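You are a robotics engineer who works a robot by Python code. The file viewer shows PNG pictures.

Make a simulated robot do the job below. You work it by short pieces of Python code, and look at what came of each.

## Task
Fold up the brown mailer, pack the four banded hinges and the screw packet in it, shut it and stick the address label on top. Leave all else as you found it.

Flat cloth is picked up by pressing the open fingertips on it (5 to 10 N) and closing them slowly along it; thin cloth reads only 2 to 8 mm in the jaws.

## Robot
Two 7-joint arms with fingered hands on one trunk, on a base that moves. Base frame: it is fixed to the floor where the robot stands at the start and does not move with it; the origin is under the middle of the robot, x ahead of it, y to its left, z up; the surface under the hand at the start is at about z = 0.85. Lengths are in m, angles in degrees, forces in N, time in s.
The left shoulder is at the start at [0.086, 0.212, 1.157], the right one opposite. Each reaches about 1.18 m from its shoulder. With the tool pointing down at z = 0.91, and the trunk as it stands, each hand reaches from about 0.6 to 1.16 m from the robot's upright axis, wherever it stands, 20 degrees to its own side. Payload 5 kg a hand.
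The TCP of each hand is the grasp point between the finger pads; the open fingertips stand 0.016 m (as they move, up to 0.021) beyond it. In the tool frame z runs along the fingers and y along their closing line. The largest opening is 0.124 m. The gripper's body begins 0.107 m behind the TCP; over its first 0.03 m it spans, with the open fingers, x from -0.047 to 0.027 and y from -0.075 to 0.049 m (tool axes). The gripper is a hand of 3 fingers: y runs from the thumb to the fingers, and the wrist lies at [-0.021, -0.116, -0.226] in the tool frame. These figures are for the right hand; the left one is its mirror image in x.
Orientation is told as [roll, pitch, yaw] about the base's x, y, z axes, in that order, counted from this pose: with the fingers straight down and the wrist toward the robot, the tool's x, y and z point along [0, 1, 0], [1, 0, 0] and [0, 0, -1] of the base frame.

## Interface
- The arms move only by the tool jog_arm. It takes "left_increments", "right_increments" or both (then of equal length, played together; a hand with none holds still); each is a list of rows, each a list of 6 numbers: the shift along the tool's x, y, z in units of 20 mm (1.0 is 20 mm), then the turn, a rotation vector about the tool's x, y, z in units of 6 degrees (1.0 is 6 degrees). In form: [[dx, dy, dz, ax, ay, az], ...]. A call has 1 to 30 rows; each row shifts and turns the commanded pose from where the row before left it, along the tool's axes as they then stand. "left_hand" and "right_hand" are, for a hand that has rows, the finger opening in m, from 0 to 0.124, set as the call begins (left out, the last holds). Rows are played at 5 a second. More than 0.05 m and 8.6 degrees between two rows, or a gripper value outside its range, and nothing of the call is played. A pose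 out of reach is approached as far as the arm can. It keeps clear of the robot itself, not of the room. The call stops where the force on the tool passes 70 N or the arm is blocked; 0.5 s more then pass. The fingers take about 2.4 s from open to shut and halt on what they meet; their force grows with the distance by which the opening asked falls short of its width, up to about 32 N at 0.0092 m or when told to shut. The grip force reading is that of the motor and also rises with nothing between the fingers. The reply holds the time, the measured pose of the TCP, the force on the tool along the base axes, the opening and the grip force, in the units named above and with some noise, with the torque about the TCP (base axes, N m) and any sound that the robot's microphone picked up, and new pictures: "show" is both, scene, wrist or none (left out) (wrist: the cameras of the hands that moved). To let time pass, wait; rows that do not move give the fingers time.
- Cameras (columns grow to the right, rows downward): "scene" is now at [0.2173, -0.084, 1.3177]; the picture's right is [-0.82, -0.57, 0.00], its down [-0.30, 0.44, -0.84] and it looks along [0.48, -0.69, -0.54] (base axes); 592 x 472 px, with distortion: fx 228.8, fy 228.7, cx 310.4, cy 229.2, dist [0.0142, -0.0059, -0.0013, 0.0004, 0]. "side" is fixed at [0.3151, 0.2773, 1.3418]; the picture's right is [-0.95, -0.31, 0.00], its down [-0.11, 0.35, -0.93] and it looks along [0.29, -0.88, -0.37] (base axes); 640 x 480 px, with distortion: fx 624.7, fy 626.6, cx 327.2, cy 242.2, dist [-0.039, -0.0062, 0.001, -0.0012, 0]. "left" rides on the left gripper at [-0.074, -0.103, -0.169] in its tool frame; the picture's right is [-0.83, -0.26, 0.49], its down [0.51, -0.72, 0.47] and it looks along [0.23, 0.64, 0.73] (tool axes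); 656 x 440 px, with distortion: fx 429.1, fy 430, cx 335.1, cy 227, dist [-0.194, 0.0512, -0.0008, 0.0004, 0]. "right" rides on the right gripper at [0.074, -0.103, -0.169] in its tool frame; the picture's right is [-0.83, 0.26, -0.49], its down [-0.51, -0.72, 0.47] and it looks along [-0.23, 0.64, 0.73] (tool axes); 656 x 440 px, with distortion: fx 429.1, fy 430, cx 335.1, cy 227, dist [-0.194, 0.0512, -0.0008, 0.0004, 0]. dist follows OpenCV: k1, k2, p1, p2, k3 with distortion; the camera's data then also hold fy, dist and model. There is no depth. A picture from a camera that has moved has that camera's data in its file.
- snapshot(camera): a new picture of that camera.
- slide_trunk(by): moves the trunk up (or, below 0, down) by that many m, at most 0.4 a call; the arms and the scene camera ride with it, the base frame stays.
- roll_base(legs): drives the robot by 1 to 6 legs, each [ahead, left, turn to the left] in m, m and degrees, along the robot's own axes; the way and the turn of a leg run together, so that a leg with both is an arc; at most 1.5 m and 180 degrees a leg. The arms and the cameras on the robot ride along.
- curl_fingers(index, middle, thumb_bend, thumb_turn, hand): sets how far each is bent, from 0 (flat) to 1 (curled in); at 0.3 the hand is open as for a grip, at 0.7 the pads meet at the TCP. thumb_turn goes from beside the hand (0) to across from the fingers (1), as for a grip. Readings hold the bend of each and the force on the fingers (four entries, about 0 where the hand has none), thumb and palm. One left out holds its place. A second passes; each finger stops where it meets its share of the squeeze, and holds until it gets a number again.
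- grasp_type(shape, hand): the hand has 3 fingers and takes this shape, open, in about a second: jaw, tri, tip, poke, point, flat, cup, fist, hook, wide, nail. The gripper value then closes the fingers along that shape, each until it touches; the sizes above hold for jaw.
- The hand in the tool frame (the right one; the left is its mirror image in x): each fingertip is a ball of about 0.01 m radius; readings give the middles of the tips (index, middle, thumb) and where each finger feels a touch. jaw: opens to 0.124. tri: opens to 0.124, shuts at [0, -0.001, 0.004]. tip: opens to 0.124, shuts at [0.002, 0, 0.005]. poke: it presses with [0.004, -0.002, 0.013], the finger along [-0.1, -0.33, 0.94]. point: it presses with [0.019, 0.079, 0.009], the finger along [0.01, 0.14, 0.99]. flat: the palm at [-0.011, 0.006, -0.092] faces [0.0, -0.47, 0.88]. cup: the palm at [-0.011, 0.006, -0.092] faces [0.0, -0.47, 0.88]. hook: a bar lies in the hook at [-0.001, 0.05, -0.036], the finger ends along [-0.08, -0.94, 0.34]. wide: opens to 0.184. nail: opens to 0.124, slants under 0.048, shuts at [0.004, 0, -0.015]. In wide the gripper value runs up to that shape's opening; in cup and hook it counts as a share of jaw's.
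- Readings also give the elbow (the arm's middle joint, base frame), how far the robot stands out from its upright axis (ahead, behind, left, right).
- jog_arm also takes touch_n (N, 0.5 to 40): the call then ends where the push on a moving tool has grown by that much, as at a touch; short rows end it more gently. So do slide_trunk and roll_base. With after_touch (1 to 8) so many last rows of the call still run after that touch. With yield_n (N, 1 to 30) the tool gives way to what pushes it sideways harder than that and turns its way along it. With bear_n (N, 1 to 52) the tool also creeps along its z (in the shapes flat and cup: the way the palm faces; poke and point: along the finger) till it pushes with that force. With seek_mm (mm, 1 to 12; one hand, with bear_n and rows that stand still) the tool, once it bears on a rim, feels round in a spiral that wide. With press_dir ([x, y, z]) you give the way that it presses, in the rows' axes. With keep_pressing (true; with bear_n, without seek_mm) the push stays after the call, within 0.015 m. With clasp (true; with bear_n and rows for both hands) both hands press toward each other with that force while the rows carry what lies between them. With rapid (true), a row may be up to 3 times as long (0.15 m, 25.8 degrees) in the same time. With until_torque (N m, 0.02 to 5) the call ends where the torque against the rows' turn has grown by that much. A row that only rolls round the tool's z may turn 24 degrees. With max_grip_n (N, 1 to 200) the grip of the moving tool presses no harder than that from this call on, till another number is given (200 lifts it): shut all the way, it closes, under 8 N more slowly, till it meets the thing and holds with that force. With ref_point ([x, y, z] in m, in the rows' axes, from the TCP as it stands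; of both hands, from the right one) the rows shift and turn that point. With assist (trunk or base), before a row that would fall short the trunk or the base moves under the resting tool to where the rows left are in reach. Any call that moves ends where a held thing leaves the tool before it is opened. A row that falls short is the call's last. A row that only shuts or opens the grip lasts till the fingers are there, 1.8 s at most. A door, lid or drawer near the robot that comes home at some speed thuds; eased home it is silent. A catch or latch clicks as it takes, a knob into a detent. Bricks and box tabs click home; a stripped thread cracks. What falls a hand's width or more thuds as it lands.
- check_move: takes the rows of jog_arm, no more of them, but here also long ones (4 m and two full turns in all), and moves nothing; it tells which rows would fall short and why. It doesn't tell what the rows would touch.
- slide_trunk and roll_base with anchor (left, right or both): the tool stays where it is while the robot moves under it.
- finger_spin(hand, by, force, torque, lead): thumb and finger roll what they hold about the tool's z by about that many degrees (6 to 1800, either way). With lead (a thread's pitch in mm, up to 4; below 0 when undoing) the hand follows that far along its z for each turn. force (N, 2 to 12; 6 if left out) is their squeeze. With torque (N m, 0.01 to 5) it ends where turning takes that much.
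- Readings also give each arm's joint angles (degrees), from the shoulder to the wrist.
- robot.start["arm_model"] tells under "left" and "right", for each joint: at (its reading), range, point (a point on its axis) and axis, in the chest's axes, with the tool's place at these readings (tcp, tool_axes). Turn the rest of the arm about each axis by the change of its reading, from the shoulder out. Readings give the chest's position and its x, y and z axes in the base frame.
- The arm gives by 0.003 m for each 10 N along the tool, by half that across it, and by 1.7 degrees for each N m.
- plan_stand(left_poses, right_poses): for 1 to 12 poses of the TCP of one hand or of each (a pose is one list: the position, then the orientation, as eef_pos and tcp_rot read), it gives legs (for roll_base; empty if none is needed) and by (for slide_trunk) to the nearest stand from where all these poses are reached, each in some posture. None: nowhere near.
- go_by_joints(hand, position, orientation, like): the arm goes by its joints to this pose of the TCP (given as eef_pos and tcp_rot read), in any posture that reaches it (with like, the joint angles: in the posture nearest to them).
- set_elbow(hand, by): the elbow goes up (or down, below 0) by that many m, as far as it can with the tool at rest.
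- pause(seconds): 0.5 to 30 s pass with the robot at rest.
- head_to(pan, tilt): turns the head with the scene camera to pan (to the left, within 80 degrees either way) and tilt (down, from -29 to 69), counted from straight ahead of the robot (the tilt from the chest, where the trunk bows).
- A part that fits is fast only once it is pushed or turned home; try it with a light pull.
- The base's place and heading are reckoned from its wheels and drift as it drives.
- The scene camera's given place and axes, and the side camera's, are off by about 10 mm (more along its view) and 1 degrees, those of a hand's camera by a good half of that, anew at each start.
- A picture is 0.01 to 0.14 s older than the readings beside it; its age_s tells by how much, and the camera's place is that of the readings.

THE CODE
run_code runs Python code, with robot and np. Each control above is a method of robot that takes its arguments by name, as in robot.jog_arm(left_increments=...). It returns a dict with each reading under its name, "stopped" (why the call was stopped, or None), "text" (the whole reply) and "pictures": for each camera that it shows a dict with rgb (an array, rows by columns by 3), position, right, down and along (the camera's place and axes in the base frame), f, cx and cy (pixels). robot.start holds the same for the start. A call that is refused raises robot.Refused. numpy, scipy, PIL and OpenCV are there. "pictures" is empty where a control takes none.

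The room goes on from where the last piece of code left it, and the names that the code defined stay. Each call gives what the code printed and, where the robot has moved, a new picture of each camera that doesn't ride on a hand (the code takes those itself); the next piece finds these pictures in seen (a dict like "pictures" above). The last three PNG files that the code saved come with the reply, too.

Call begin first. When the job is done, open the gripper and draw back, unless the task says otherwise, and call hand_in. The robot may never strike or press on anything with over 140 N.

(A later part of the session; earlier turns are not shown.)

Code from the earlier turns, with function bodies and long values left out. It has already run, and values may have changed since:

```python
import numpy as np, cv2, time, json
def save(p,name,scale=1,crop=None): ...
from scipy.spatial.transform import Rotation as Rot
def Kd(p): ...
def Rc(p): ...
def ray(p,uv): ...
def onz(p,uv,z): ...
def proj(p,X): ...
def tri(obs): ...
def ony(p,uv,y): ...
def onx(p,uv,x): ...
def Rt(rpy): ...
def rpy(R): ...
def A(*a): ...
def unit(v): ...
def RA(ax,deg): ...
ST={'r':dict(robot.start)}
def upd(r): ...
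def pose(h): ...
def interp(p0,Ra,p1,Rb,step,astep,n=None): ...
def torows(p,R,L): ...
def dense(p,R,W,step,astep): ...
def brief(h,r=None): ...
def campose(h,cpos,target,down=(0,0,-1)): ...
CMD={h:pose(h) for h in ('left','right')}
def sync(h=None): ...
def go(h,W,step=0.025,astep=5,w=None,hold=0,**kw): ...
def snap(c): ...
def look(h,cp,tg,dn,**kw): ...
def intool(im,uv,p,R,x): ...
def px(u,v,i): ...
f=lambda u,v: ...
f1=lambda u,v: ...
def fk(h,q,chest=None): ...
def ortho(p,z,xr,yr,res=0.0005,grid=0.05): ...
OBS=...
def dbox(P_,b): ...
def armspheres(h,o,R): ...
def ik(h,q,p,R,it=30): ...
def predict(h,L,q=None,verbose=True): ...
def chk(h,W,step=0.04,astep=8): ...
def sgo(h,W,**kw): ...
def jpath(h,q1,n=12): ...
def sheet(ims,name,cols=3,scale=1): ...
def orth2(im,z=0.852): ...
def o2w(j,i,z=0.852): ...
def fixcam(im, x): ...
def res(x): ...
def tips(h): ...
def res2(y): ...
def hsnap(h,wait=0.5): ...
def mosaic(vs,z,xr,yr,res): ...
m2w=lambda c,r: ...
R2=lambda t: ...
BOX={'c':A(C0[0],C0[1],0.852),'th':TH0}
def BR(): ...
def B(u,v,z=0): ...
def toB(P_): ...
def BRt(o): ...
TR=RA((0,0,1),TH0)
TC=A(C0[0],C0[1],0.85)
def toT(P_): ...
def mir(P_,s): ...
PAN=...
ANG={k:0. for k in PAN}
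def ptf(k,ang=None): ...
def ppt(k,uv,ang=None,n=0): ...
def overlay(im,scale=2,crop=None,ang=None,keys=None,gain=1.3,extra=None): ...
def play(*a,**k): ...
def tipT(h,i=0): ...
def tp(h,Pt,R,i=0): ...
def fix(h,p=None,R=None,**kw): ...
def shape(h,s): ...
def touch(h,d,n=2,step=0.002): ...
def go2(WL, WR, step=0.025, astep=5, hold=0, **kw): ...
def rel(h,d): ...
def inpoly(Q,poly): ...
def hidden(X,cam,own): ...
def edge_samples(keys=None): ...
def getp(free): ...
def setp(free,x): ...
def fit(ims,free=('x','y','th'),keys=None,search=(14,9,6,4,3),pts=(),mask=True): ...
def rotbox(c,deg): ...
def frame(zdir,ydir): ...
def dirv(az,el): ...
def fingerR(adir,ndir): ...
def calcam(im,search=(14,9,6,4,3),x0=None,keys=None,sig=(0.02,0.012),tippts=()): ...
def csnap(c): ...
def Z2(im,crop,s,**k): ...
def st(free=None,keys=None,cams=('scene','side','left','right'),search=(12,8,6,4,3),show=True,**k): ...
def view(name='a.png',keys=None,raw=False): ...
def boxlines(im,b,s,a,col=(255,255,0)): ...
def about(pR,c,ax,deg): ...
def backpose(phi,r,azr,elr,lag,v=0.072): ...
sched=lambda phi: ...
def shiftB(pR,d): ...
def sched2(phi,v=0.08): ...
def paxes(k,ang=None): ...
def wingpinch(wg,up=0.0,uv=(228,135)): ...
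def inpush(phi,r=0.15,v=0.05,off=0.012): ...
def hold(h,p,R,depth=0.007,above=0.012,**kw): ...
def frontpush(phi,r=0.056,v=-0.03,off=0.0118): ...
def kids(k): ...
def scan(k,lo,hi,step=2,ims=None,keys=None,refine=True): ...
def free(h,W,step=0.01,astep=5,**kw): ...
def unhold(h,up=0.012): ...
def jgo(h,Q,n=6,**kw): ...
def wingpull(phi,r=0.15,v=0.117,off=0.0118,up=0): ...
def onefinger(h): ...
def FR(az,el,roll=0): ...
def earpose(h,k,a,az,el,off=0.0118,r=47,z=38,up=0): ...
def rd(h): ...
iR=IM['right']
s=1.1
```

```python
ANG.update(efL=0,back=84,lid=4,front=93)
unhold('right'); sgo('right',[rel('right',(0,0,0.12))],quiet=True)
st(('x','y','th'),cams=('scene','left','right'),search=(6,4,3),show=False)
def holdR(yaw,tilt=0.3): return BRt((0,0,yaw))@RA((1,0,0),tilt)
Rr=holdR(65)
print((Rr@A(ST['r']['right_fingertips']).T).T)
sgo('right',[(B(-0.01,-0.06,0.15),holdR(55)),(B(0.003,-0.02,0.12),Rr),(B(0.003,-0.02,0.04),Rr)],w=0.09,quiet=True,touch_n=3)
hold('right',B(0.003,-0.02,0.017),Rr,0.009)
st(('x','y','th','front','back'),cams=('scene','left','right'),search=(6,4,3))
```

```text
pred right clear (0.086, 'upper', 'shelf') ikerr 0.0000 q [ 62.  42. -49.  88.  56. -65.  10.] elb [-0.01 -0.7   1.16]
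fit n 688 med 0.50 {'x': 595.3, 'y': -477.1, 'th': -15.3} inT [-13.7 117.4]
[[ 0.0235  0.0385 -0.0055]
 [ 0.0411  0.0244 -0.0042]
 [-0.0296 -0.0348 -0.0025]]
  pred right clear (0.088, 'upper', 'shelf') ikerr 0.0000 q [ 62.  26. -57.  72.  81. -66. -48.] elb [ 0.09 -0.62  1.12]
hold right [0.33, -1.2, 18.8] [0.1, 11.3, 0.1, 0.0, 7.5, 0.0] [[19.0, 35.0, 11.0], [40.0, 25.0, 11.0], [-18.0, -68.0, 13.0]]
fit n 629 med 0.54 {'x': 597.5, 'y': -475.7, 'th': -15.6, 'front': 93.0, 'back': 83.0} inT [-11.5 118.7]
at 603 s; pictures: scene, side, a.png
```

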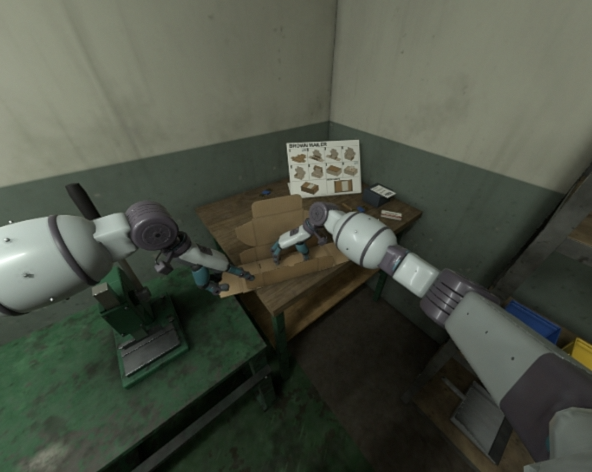

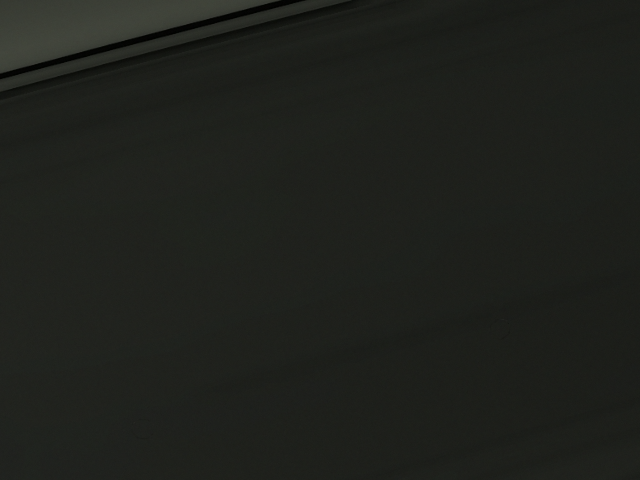

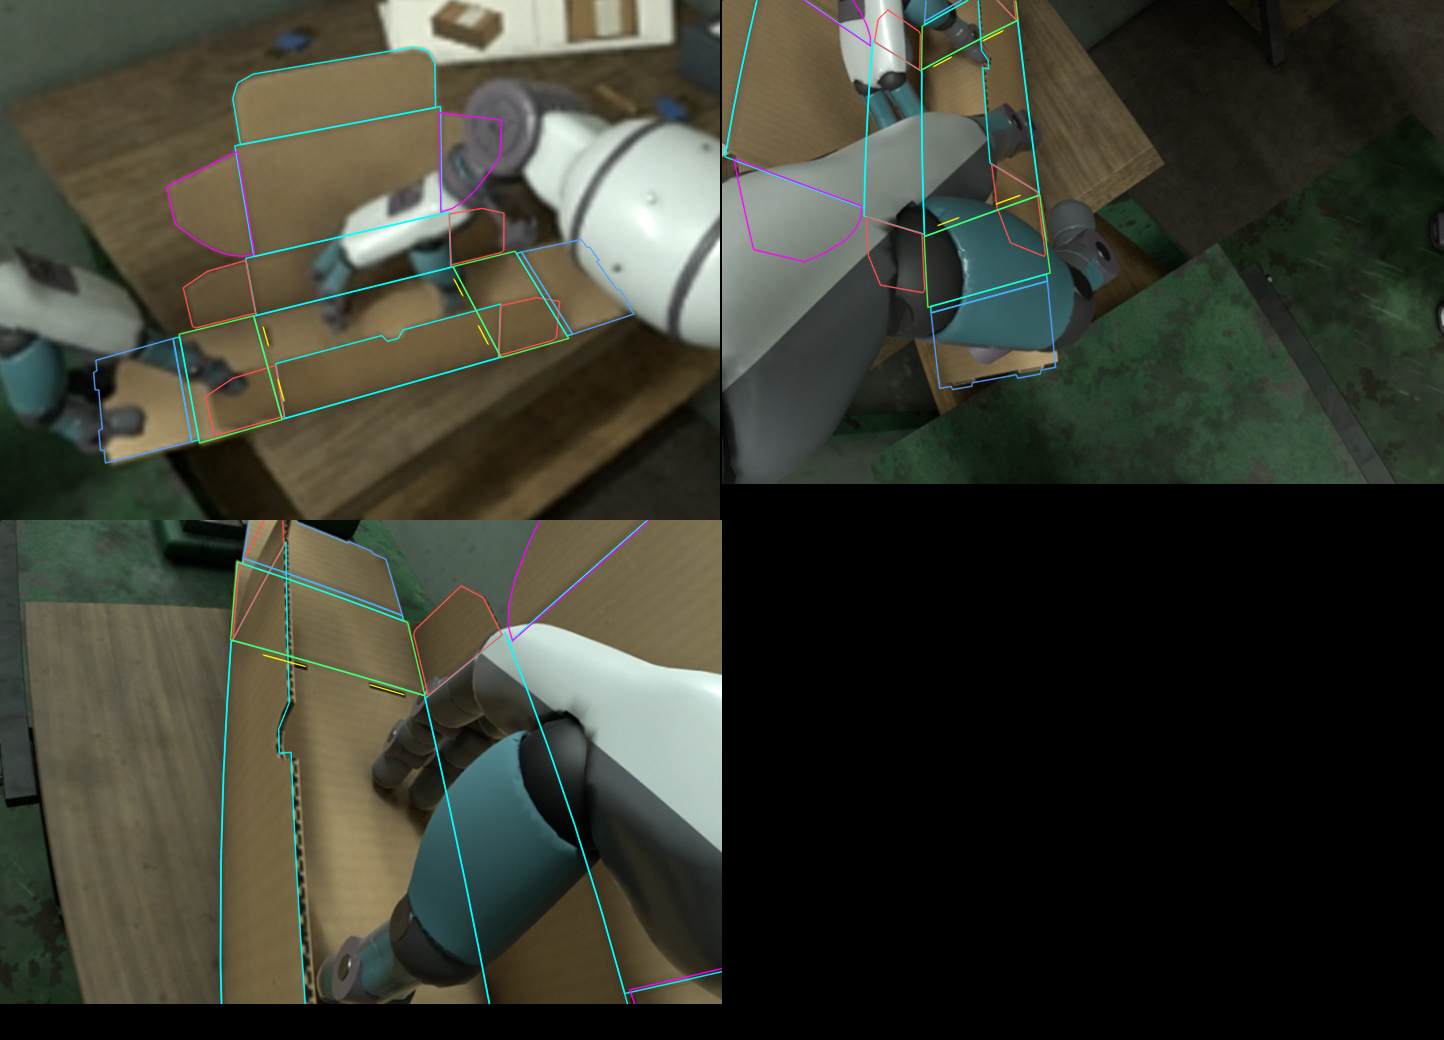

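```python
sgo('left',[earpose('left','efL',0,-85,-55,off=0.03,up=0.06),earpose('left','efL',0,-85,-55,off=0.022,r=51)],quiet=True); fix('left')
for w in ((0,5,10),(15,20),(25,30),(35,40)):
    go('left',[earpose('left','efL',a,-85,-55,r=51) for a in w],step=0.004,hold=3,quiet=True); rd('left')
st(('x','y','th'),keys=[k for k in PAN if k!='efL'],cams=('scene','left','right'),search=(8,6,4,3),show=False); ANG['efL']=38; view()
```

```text
pred left clear (0.047, 'fore', 'lev2') ikerr 0.0000 q [ 70.  53. -78. 100.  80. -64. -28.] elb [0.48 0.27 1.22]
left [-0.52, -0.2, 0.06] [0.2, 0.1, 0.1, 0.0, 0.0, 0.1] [[-0.018, 0.1334, -0.0325], None, None]
left [-0.72, 0.54, 0.09] [0.9, 0.0, 0.1, 0.0, 0.0, 0.0] [[-0.0121, 0.1332, -0.0328], None, None]
left [-0.64, 0.71, 0.19] [0.2, 0.2, 0.1, 0.0, 0.1, 0.1] [[-0.0121, 0.1332, -0.0328], None, None]
left [-0.13, 0.76, -0.2] [0.6, 0.1, 0.0, 0.0, 0.0, 0.1] [[-0.0194, 0.1327, -0.0337], None, None]
fit n 571 med 0.51 {'x': 597.8, 'y': -477.4, 'th': -14.9} inT [-11.2 117. ]
at 615 s; pictures: scene, side, a.png
```

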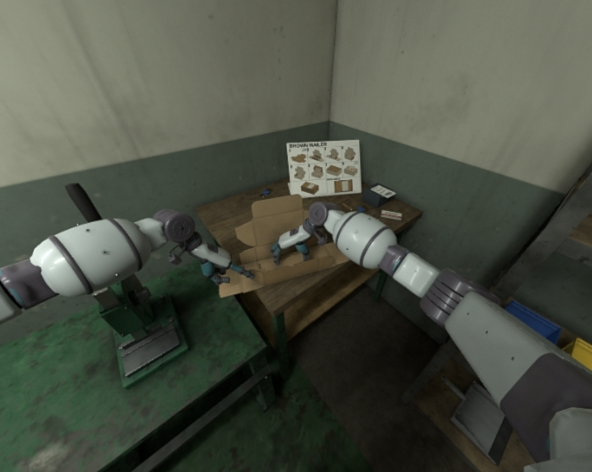

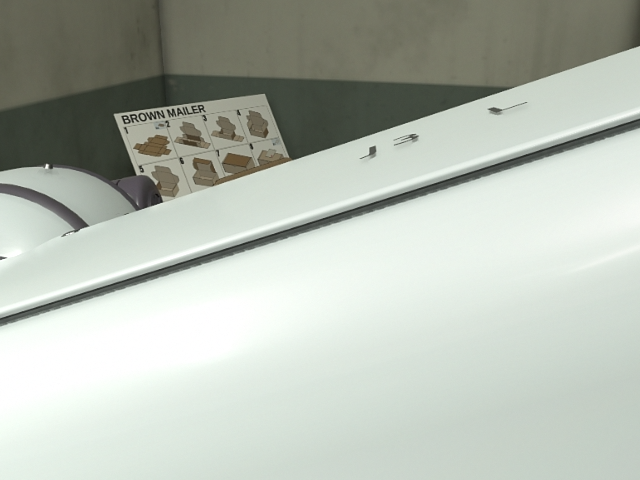

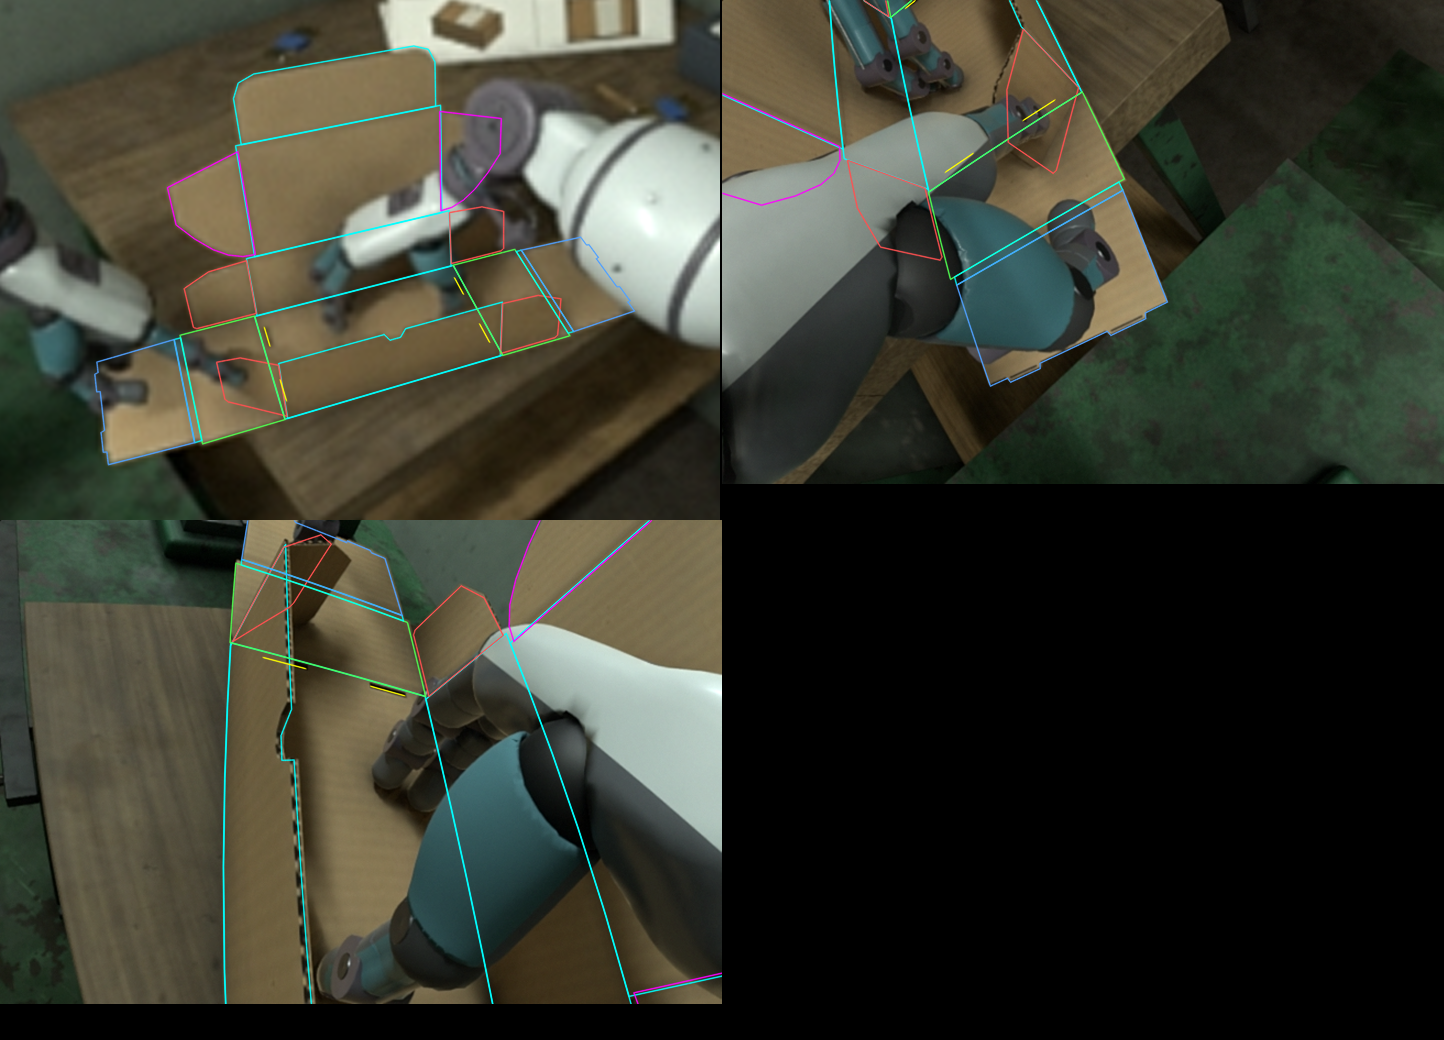

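```python
scan('efL',30,70,ims=[IM['right'],IM['left']]); print(toB(tips('left'))[0])
for w in (range(45,76,5),range(80,106,5)):
    go('left',[earpose('left','efL',a,-85,-55,r=49) for a in w],step=0.005,hold=3,quiet=True); rd('left')
st(cams=('left','right'),show=False); scan('efL',90,135); print(toB(tips('left'))[0]); view()
```

```text
scan efL [(52, np.float64(0.092)), (54, np.float64(0.091)), (56, np.float64(0.085)), (50, np.float64(0.081))] fit n 50 med 1.28 {'efL': 52.9} inT [-11.2 117. ]
[-0.0417  0.143   0.0398]
left [0.02, 0.75, -0.29] [0.7, 0.0, 0.0, 0.0, 0.0, 0.1] [[-0.0103, 0.1344, -0.0362], None, None]
left [0.54, 0.77, 0.15] [0.6, 0.1, 0.1, 0.0, 0.0, 0.0] [[-0.0164, 0.1368, -0.04], None, None]
scan efL [(100, np.float64(0.076)), (108, np.float64(0.076)), (106, np.float64(0.074)), (104, np.float64(0.074))] fit n 37 med 1.00 {'efL': 99.8} inT [-11.2 117. ]
[-0.0083  0.0969  0.0387]
at 620 s; pictures: scene, side, a.png
```

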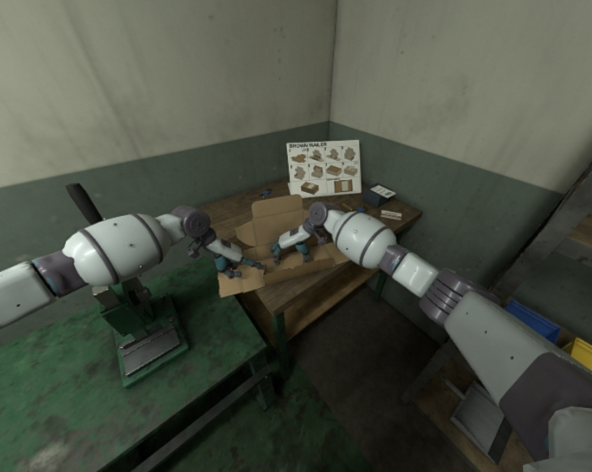

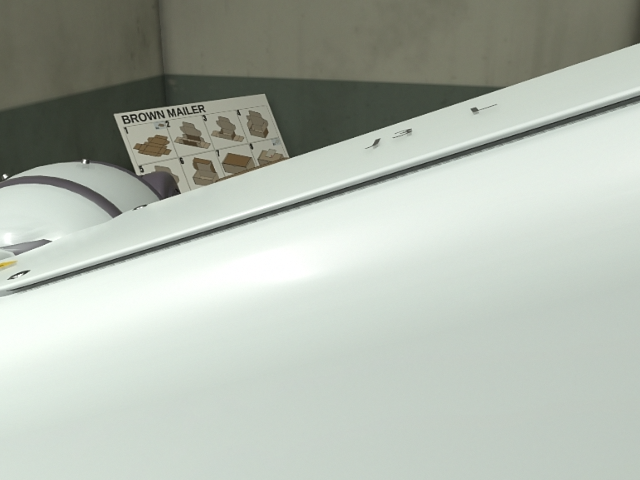

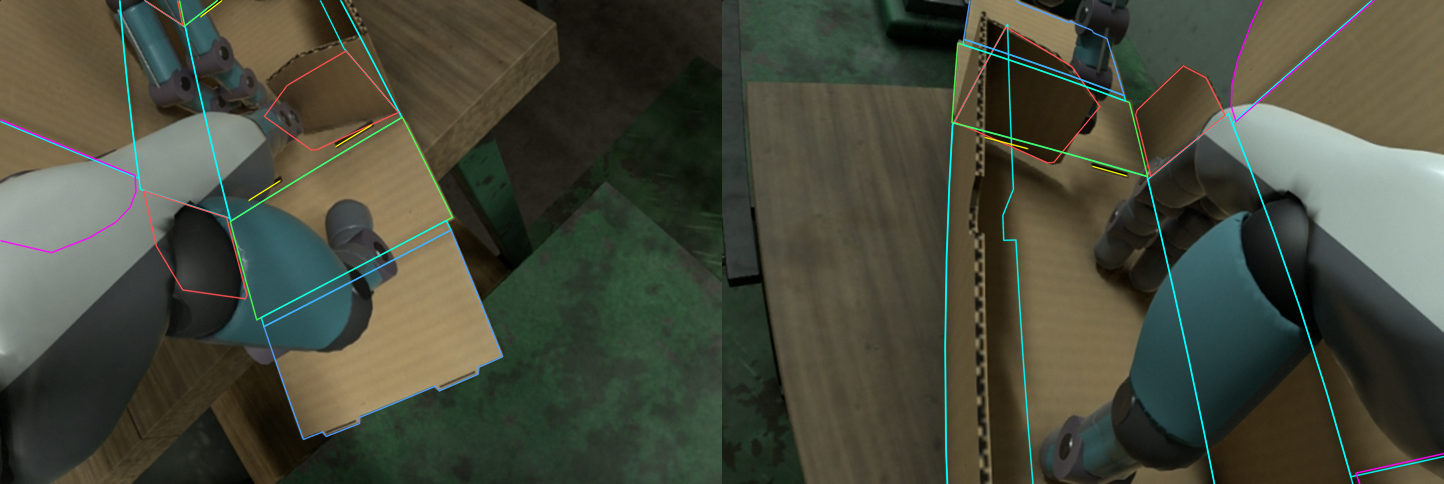

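```python
print(toB(CMD['left'][0]),toB(pose('left')[0]),np.degrees(Rot.from_matrix(pose('left')[1]@CMD['left'][1].T).as_rotvec()),ST['r']['left_fingertips'],ST['r']['left_bend']); brief('left')
print(toB(CMD['left'][0]+CMD['left'][1]@tipT('left')), toB(ppt('efL',(-105.3,154.3),dict(ANG,efL=105),-0.0118)))
scan('front',70,100,keys=['front']); scan('efL',85,135); view()
```

```text
[-0.0108  0.2324  0.0385] [-0.0086  0.23    0.0382] [ 0.0225 -0.2948 -0.3977] [[-0.0103, 0.1265, -0.0402], [0.0138, -0.0089, -0.0693], [-0.024, 0.0378, -0.0317]] [0.0, 1.0, 1.0, 0.86]
left pos [0.6486, -0.2529, 0.8902] rot [0.3, 17.4, -100.2] F [0.2, 1.4, -0.2] w 0.0751 ff [0.6, 0.1, 0.1, 0.0, 0.0, 0.0] elb [0.4978, 0.1859, 1.2089] q [71.8, 43.1, -77.4, 85.9, 81.2, -65.5, -32.7] 
[-0.0095  0.0993  0.0392] [[-0.015   0.104   0.0353]]
scan front [(84, np.float64(0.103)), (82, np.float64(0.095)), (76, np.float64(0.079)), (86, np.float64(0.077))] fit n 63 med 0.50 {'front': 84.1} inT [-11.2 117. ]
scan efL [(111, np.float64(0.107)), (109, np.float64(0.104)), (107, np.float64(0.101)), (105, np.float64(0.097))] fit n 64 med 1.54 {'efL': 108.7} inT [-11.2 117. ]
at 620 s; pictures: a.png
```

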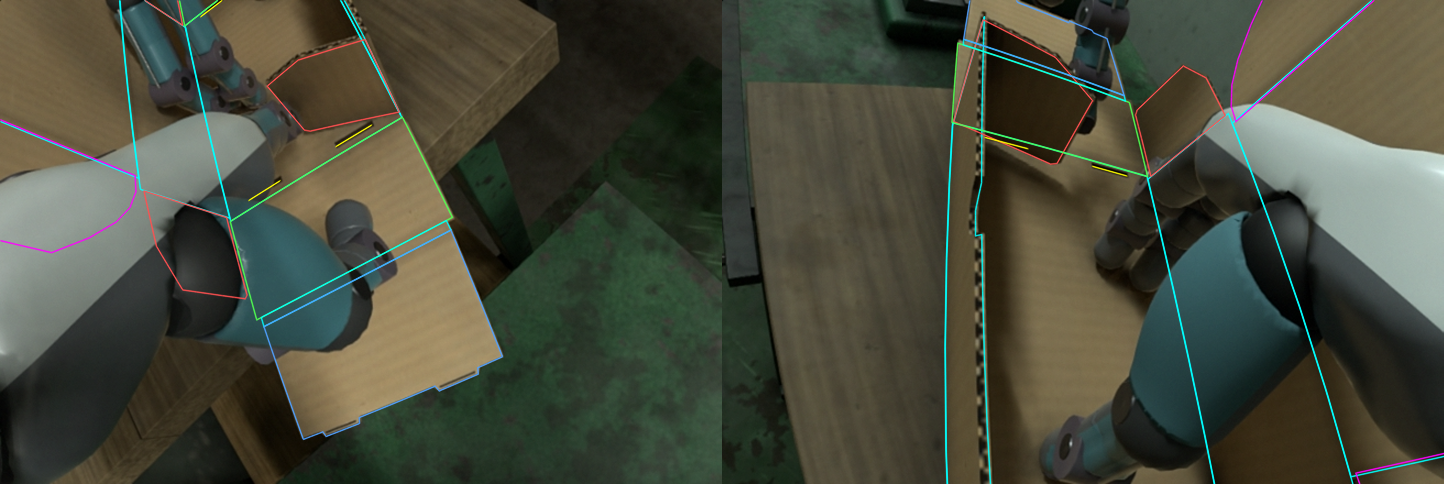

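```python
go('left',[rel('left',BR()@A(0.003,0.045,0))],step=0.006,hold=3,quiet=True); print(ST['r']['left_fingertips'][0])
st(cams=('left','right'),show=False); scan('front',75,100,keys=['front']); scan('efL',55,110); view()
```

```text
[-0.0174, 0.1187, -0.0304]
scan front [(85, np.float64(0.097)), (83, np.float64(0.096)), (77, np.float64(0.073)), (75, np.float64(0.069))] fit n 53 med 0.54 {'front': 84.8} inT [-11.2 117. ]
scan efL [(73, np.float64(0.102)), (71, np.float64(0.101)), (75, np.float64(0.095)), (69, np.float64(0.092))] fit n 60 med 1.30 {'efL': 72.3} inT [-11.2 117. ]
at 622 s; pictures: scene, side, a.png
```

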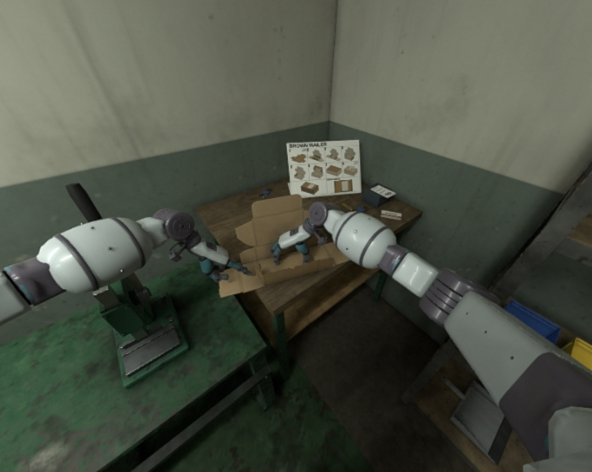

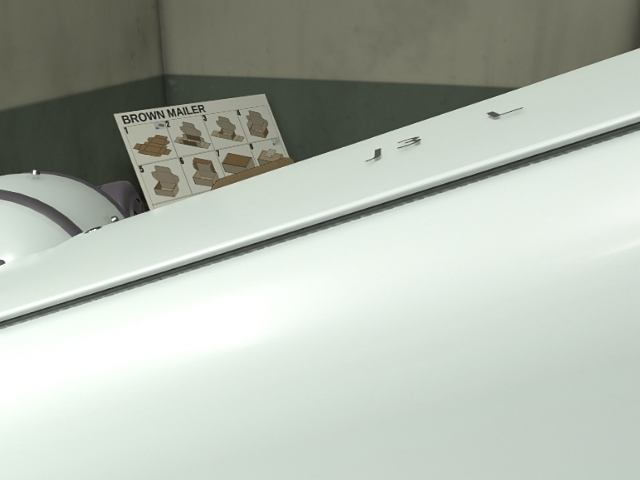

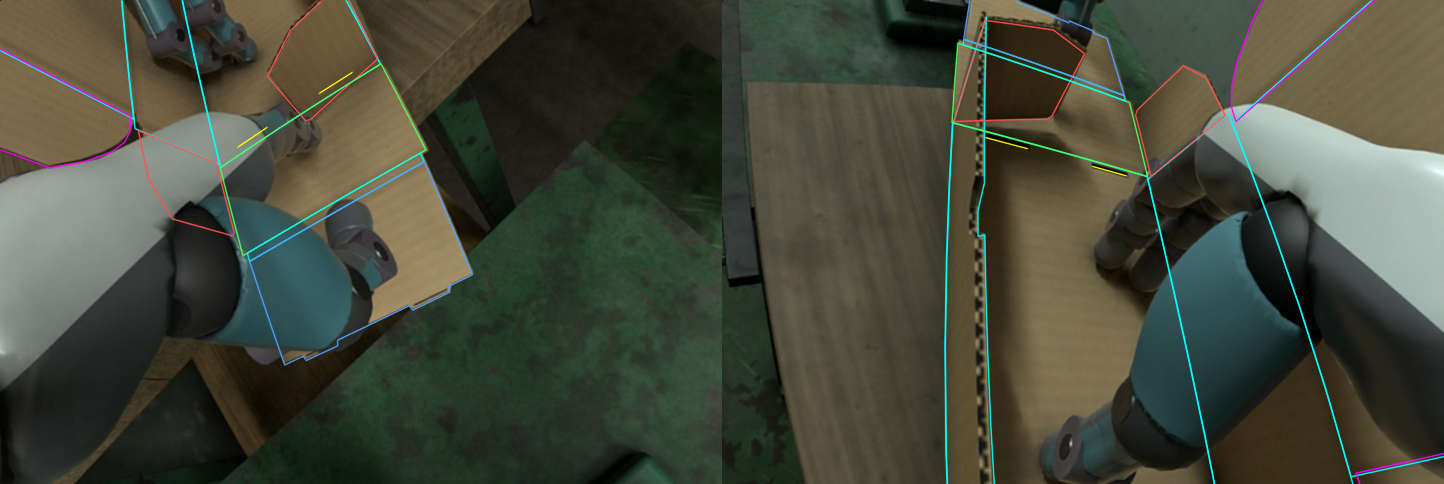

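```python
TIP1={'left':A(-0.0165,0.1185,-0.0302),'right':A(0.0165,0.1185,-0.0302)}
def earpose(h,k,a,az,el,off=0.013,r=44,z=38,up=0):
    s=1 if k[-1]=='L' else -1; su=-1 if k[1]=='f' else 1
    return tp(h,ppt(k,(su*(67.3+z),s*(105.3+r)),dict(ANG,**{k:a}),-off)[0]+A(0,0,up),FR(az,el),TIP1[h])
ANG['front']=86
go('left',[earpose('left','efL',70,-85,-55,off=0.02)],quiet=True); fix('left')
go('left',[earpose('left','efL',a,-85,-55) for a in range(75,126,5)],step=0.005,hold=3,quiet=True); rd('left'); print(ST['r']['left_fingertips'][0])
st(cams=('left','right'),show=False); scan('front',75,100,keys=['front']); scan('efL',105,145); view('b.png')
go('left',[earpose('left','efL',a,-85,-55) for a in (115,100,85,70)],step=0.008,hold=1,quiet=True)
st(cams=('left','right'),show=False); scan('front',75,100,keys=['front']); scan('efL',65,110); view()
```

```text
left [1.04, 0.53, -0.04] [0.9, 0.0, 0.1, 0.0, 0.0, 0.0] [[-0.0241, 0.1283, -0.0272], None, None]
[-0.0182, 0.119, -0.0299]
scan front [(85, np.float64(0.112)), (83, np.float64(0.111)), (91, np.float64(0.081)), (77, np.float64(0.08))] fit n 82 med 1.00 {'front': 85.0} inT [-11.2 117. ]
scan efL [(123, np.float64(0.104)), (125, np.float64(0.1)), (121, np.float64(0.096)), (117, np.float64(0.094))] fit n 63 med 1.06 {'efL': 121.9} inT [-11.2 117. ]
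scan front [(85, np.float64(0.107)), (83, np.float64(0.106)), (77, np.float64(0.075)), (91, np.float64(0.072))] fit n 72 med 0.58 {'front': 85.1} inT [-11.2 117. ]
scan efL [(83, np.float64(0.099)), (81, np.float64(0.097)), (85, np.float64(0.096)), (87, np.float64(0.088))] fit n 49 med 1.00 {'efL': 83.2} inT [-11.2 117. ]
at 629 s; pictures: scene, side, b.png, a.png
```

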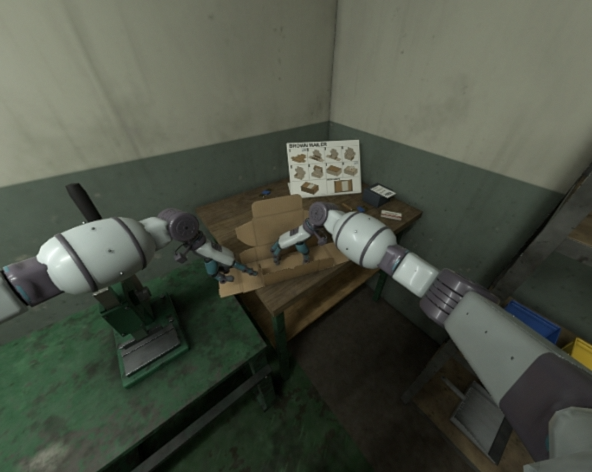

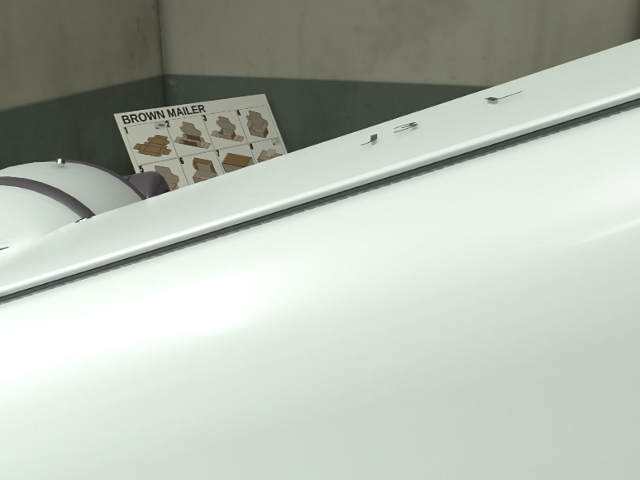

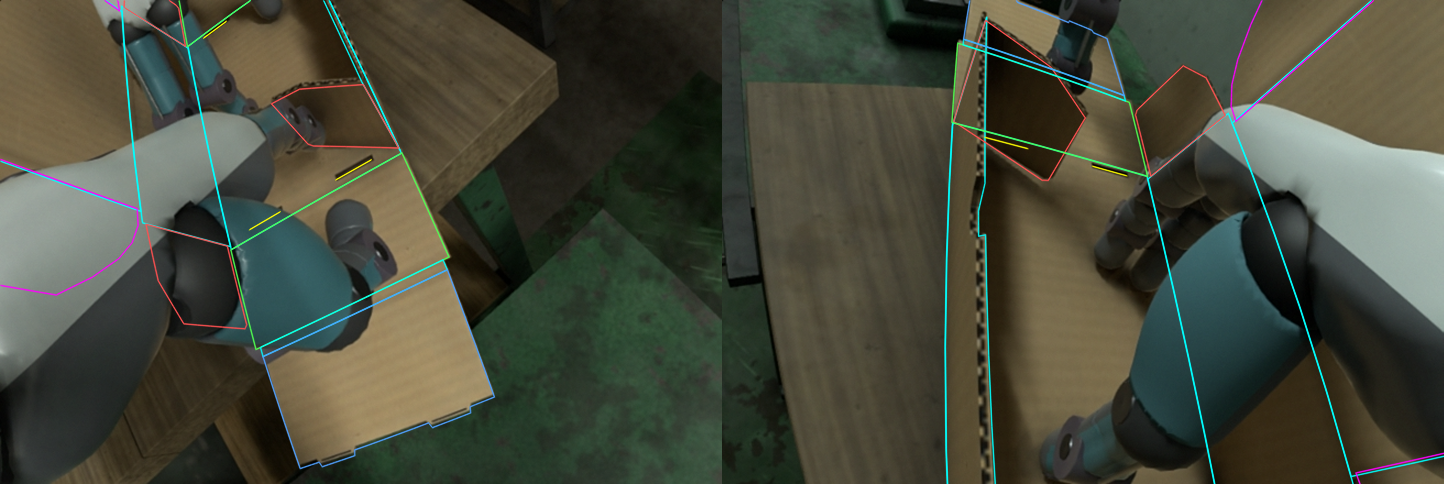

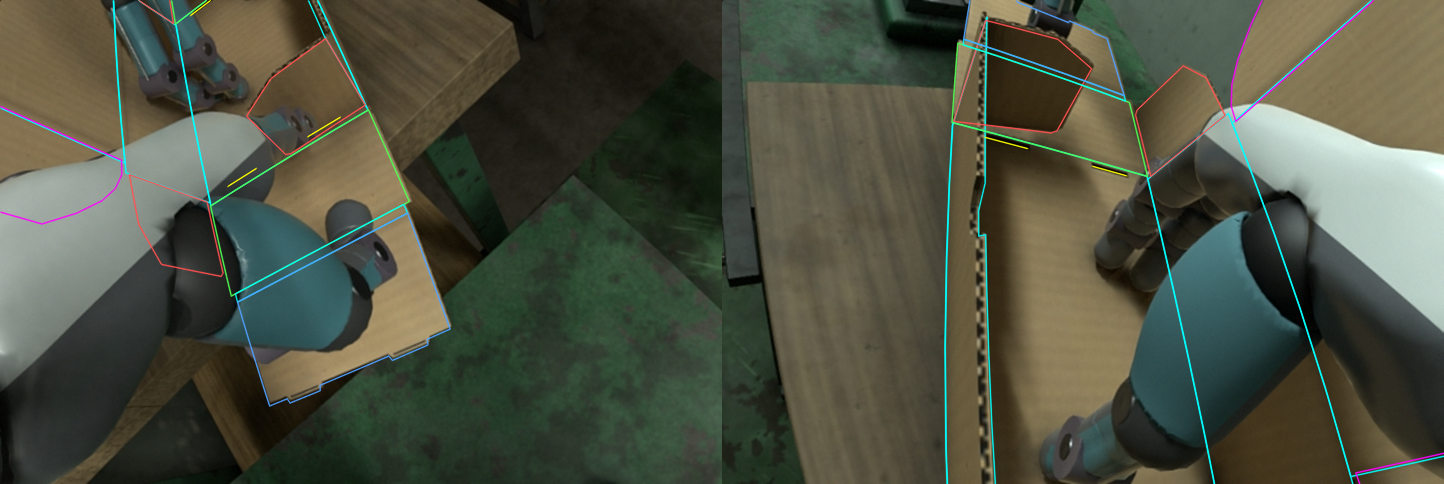

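```python
go('left',[earpose('left','efL',a,-85,-55) for a in (90,105,118,126,131)],step=0.006,hold=3,quiet=True)
go('left',[earpose('left','efL',a,-85,-55) for a in (115,100,85,70)],step=0.008,hold=1,quiet=True)
st(cams=('left','right'),show=False); scan('efL',65,110); scan('back',75,95,keys=['ebL','back'])
azb=lambda a:np.interp(a,[0,40,90,130],[-70,-68,-58,-55])
W=[tp('left',B(0.0,0.2,0.06),FR(-75,-55),TIP1['left']),tp('left',B(0.095,0.2,0.045),FR(-70,-55),TIP1['left']),earpose('left','ebL',0,-70,-55,off=0.022,r=48)]
sgo('left',W,step=0.015,quiet=True,touch_n=3); fix('left')
print(chk('left',[earpose('left','ebL',a,azb(a),-55) for a in range(0,131,10)]))
for w in (range(0,41,5),range(45,86,5)):
    go('left',[earpose('left','ebL',a,azb(a),-55,r=46) for a in w],step=0.005,hold=3,quiet=True); rd('left')
st(cams=('left','right','scene'),show=False); scan('back',75,100,keys=['lid','back','wgL','tuck']); scan('ebL',60,110); view()
```

```text
scan efL [(93, np.float64(0.1)), (95, np.float64(0.095)), (91, np.float64(0.091)), (97, np.float64(0.09))] fit n 51 med 1.06 {'efL': 92.3} inT [-11.2 117. ]
scan back [(83, np.float64(0.061)), (85, np.float64(0.061)), (81, np.float64(0.058)), (79, np.float64(0.056))] fit n 27 med 1.50 {'back': 82.1} inT [-11.2 117. ]
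  pred left clear (-0.036, 'fore', 'lev2') ikerr 0.0000 q [ 74.  42. -76.  74.  82. -64. -27.] elb [0.5  0.18 1.22]
Traceback (most recent call last):
  File "code83", line 7, in <module>
    sgo('left',W,step=0.015,quiet=True,touch_n=3); fix('left')
    ~~~^^^^^^^^^^^^^^^^^^^^^^^^^^^^^^^^^^^^^^^^^^
  File "code15", line 44, in sgo
    if not chk(h,W): raise RuntimeError('not clear')
                     ^^^^^^^^^^^^^^^^^^^^^^^^^^^^^^^
RuntimeError: not clear
at 634 s; pictures: scene, side
```

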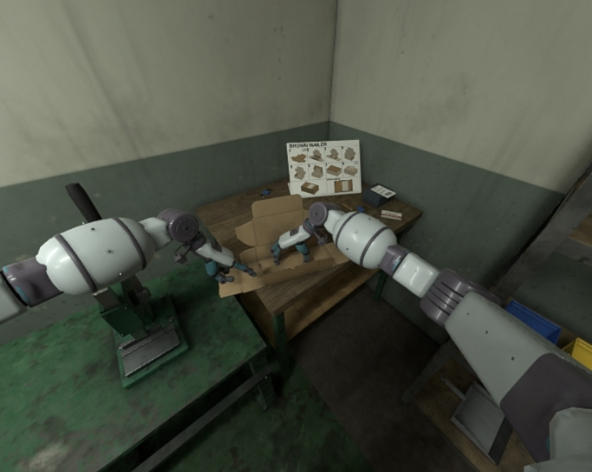

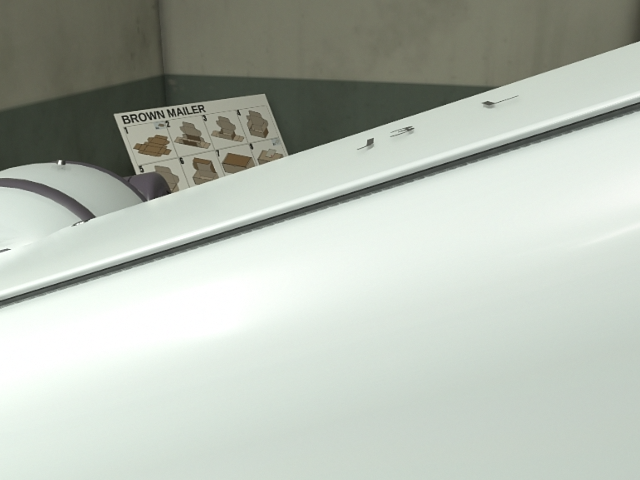

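```python
ANG['back']=83
for az,el in ((-55,-55),(-45,-55),(-50,-65),(-40,-62),(-50,-45)):
    W=[tp('left',B(0.02,0.185,0.05),FR(az,el),TIP1['left']),tp('left',B(0.088,0.186,0.035),FR(az,el),TIP1['left']),earpose('left','ebL',0,az,el,off=0.022,r=50)]
    print(az,el,end=' '); predict('left',dense(*CMD['left'],W,0.03,8))
```

```text
-55 -55   pred left clear (-0.012, 'fore', 'lev2') ikerr 0.0002 q [ 72.  45. -76.  83.  74. -63.  -4.] elb [0.5  0.2  1.21]
-45 -55   pred left clear (0.005, 'fore', 'lev2') ikerr 0.0002 q [ 71.  46. -77.  88.  67. -63.  11.] elb [0.5  0.21 1.21]
-50 -65   pred left clear (-0.0, 'fore', 'lev2') ikerr 0.0002 q [ 76.  41. -79.  80.  73. -74.   2.] elb [0.51 0.16 1.23]
-40 -62   pred left clear (0.009, 'fore', 'lev2') ikerr 0.0002 q [ 74.  43. -78.  85.  69. -72.  16.] elb [0.51 0.18 1.22]
-50 -45   pred left clear (0.006, 'fore', 'lev2') ikerr 0.0002 q [ 67.  49. -74.  89.  67. -51.   4.] elb [0.48 0.24 1.2 ]
at 634 s; pictures: none, as the robot has not moved
```

```python
sgo('left',[rel('left',BR()@A(-0.03,0.02,0.12))],quiet=True)
unhold('right'); sgo('right',[rel('right',(0,0,0.09))],quiet=True,touch_n=3)
def wallpinch(v=-0.04,up=0,z=54,k='front'):
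    Q=paxes(k); return (ppt(k,(-67.3-z,v*1000))[0]+A(0,0,up+0.004),BRt((0,0,0)))
sgo('right',[wallpinch(up=0.08),wallpinch(up=0.045)],w=0.04,quiet=True); fix('right')
st(('x','y','th','front'),cams=('left','right','scene'),search=(8,6,4,3),show=False)
go('right',[wallpinch()],step=0.006,touch_n=2,quiet=True)
go('right',[CMD['right']],w=0.0,hold=7,max_grip_n=28)
tgt=TC+TR@A(-0.045,0.058,0); d=tgt-BOX['c']; d[2]=0
go('right',[rel('right',d+A(0,0,0.001))],step=0.005,hold=1); BOX['c']+=d
go('right',[CMD['right']],w=0.04,hold=5,quiet=True); go('right',[rel('right',(0,0,0.07))],step=0.012,quiet=True)
st(('x','y','th','front','back'),cams=('left','right','scene'),search=(14,10,6,4,3)); print(toT(ppt('iwR',(-60,-259))),toT(ppt('iwL',[(-60,259),(60,259)])))
```

```text
pred left clear (0.03, 'fore', 'lev2') ikerr 0.0000 q [ 78.  53. -74. 101.  86. -73. -26.] elb [0.49 0.26 1.27]
  pred right clear (0.151, 'upper', 'shelf') ikerr 0.0000 q [ 66.  27. -54.  77.  81. -71. -43.] elb [ 0.1  -0.64  1.14]
  pred right clear (0.119, 'upper', 'shelf') ikerr 0.0000 q [ 53.  36. -54. 106.  32. -75.  41.] elb [-0.   -0.65  1.1 ]
fit n 772 med 0.52 {'x': 595.2, 'y': -477.4, 'th': -15.6, 'front': 85.6} inT [-13.8 117.2]
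right pos [0.5161, -0.4974, 0.9114] rot [-0.4, -0.5, -15.2] F [1.0, 0.0, 0.3] w 0.0 ff [18.0, 9.5, 0.1, 0.1, 27.5, 0.1] elb [-0.0134, -0.6411, 1.071] q [49.8, 34.6, -53.9, 104.6, 28.3, -72.2, 41.0] 
   err mm [ 0.4 -0.6  1.6] deg [-0.5 -0.4  0.4]
right pos [0.4871, -0.5579, 0.9129] rot [-0.2, -0.5, -15.0] F [-0.2, 0.1, 1.2] w 0.0 ff [16.8, 10.5, 0.0, 0.0, 27.3, 0.0] elb [-0.0535, -0.669, 1.0923] q [48.7, 41.0, -51.8, 104.8, 33.1, -67.9, 37.5] 
   err mm [-0.3 -0.5  2.1] deg [-0.3 -0.4  0.6]
fit n 770 med 0.50 {'x': 556.9, 'y': -532.5, 'th': -14.1, 'front': 92.7, 'back': 82.7} inT [-54.8  64. ]
[[-0.1876 -0.1663  0.002 ]] [[-0.0368  0.3292  0.002 ]
 [ 0.078   0.2943  0.002 ]]
at 660 s; pictures: scene, side, a.png
```

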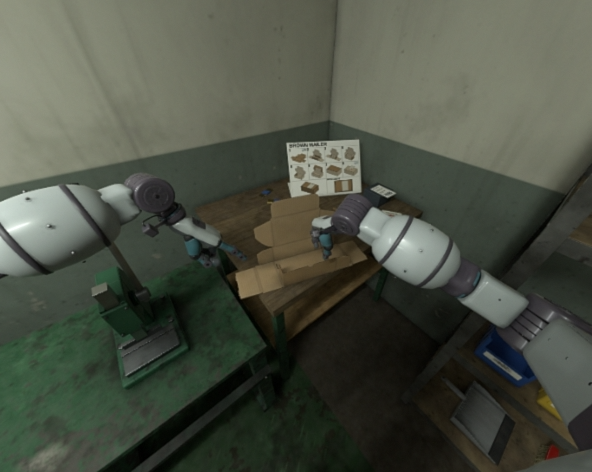

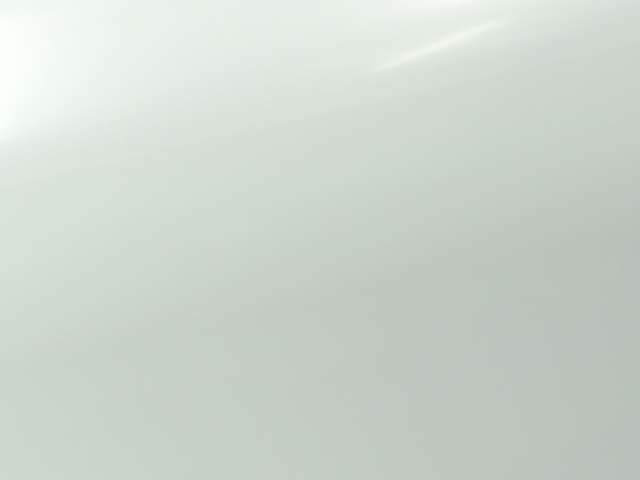

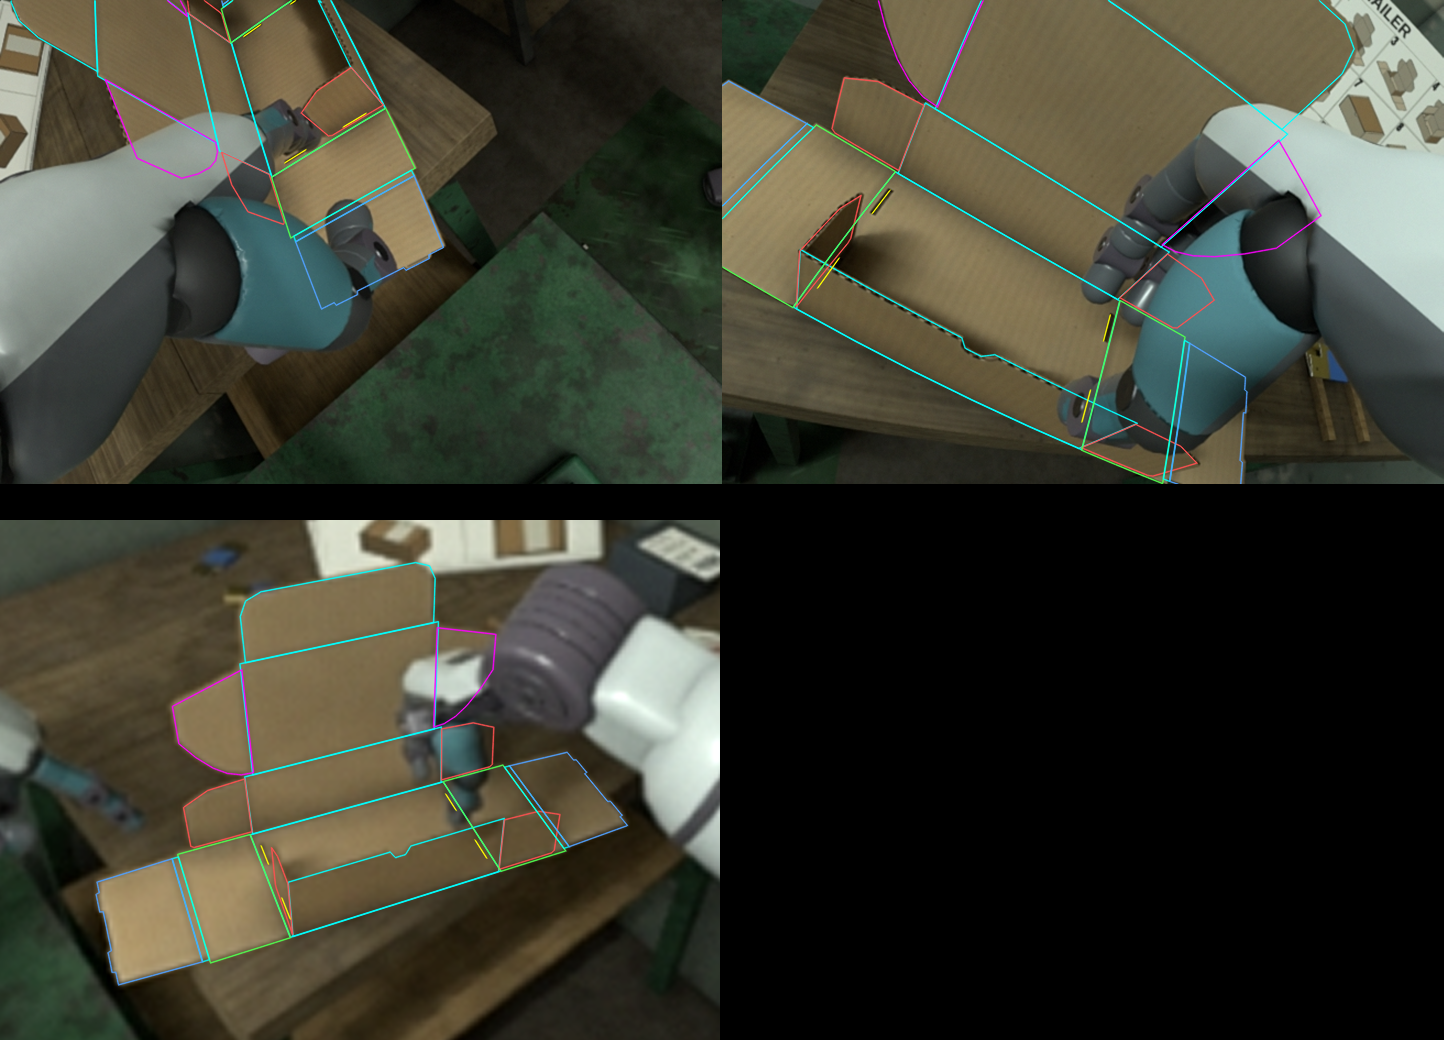

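```python
Rr=holdR(65)
sgo('right',[(B(-0.01,-0.03,0.14),holdR(55)),(B(0.003,-0.02,0.12),Rr),(B(0.003,-0.02,0.04),Rr)],w=0.09,quiet=True,touch_n=3)
hold('right',B(0.003,-0.02,0.017),Rr,0.008)
st(('x','y','th','front','back'),cams=('scene','left','right'),search=(6,4,3),show=False)
W=[tp('left',B(0.02,0.2,0.08),FR(-62,-55),TIP1['left']),tp('left',B(0.092,0.19,0.038),FR(-62,-55),TIP1['left']),earpose('left','ebL',0,-62,-55,off=0.024,r=50)]
sgo('left',W,step=0.015,quiet=True,touch_n=3); fix('left')
azb=lambda a:np.interp(a,[0,90,130],[-62,-58,-55]); rb=lambda a:np.interp(a,[0,60],[50,44])
print(chk('left',[earpose('left','ebL',a,azb(a),-55) for a in range(0,131,10)]))
for w in (range(0,41,5),range(45,86,5)):
    go('left',[earpose('left','ebL',a,azb(a),-55,r=rb(a)) for a in w],step=0.005,hold=3,quiet=True); rd('left')
st(cams=('left','right','scene'),show=False); scan('back',75,100,keys=['lid','back','wgL','tuck']); scan('ebL',60,110); view()
```

```text
pred right clear (0.094, 'upper', 'shelf') ikerr 0.0000 q [ 61.  31. -55.  73.  85. -68. -53.] elb [ 0.06 -0.65  1.13]
hold right [0.56, 0.53, 14.83] [0.0, 8.9, 0.0, 0.1, 5.9, 0.1] [[20.0, 31.0, 12.0], [42.0, 21.0, 13.0], [-18.0, -72.0, 12.0]]
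fit n 731 med 0.51 {'x': 557.7, 'y': -532.5, 'th': -13.9, 'front': 92.9, 'back': 82.9} inT [-54.   63.9]
  pred left clear (0.003, 'fore', 'lev2') ikerr 0.0000 q [ 73.  40. -77.  83.  73. -64.  -6.] elb [0.51 0.17 1.21]
Traceback (most recent call last):
  File "code86", line 7, in <module>
    sgo('left',W,step=0.015,quiet=True,touch_n=3); fix('left')
    ~~~^^^^^^^^^^^^^^^^^^^^^^^^^^^^^^^^^^^^^^^^^^
  File "code15", line 44, in sgo
    if not chk(h,W): raise RuntimeError('not clear')
                     ^^^^^^^^^^^^^^^^^^^^^^^^^^^^^^^
RuntimeError: not clear
at 672 s; pictures: scene, side
```

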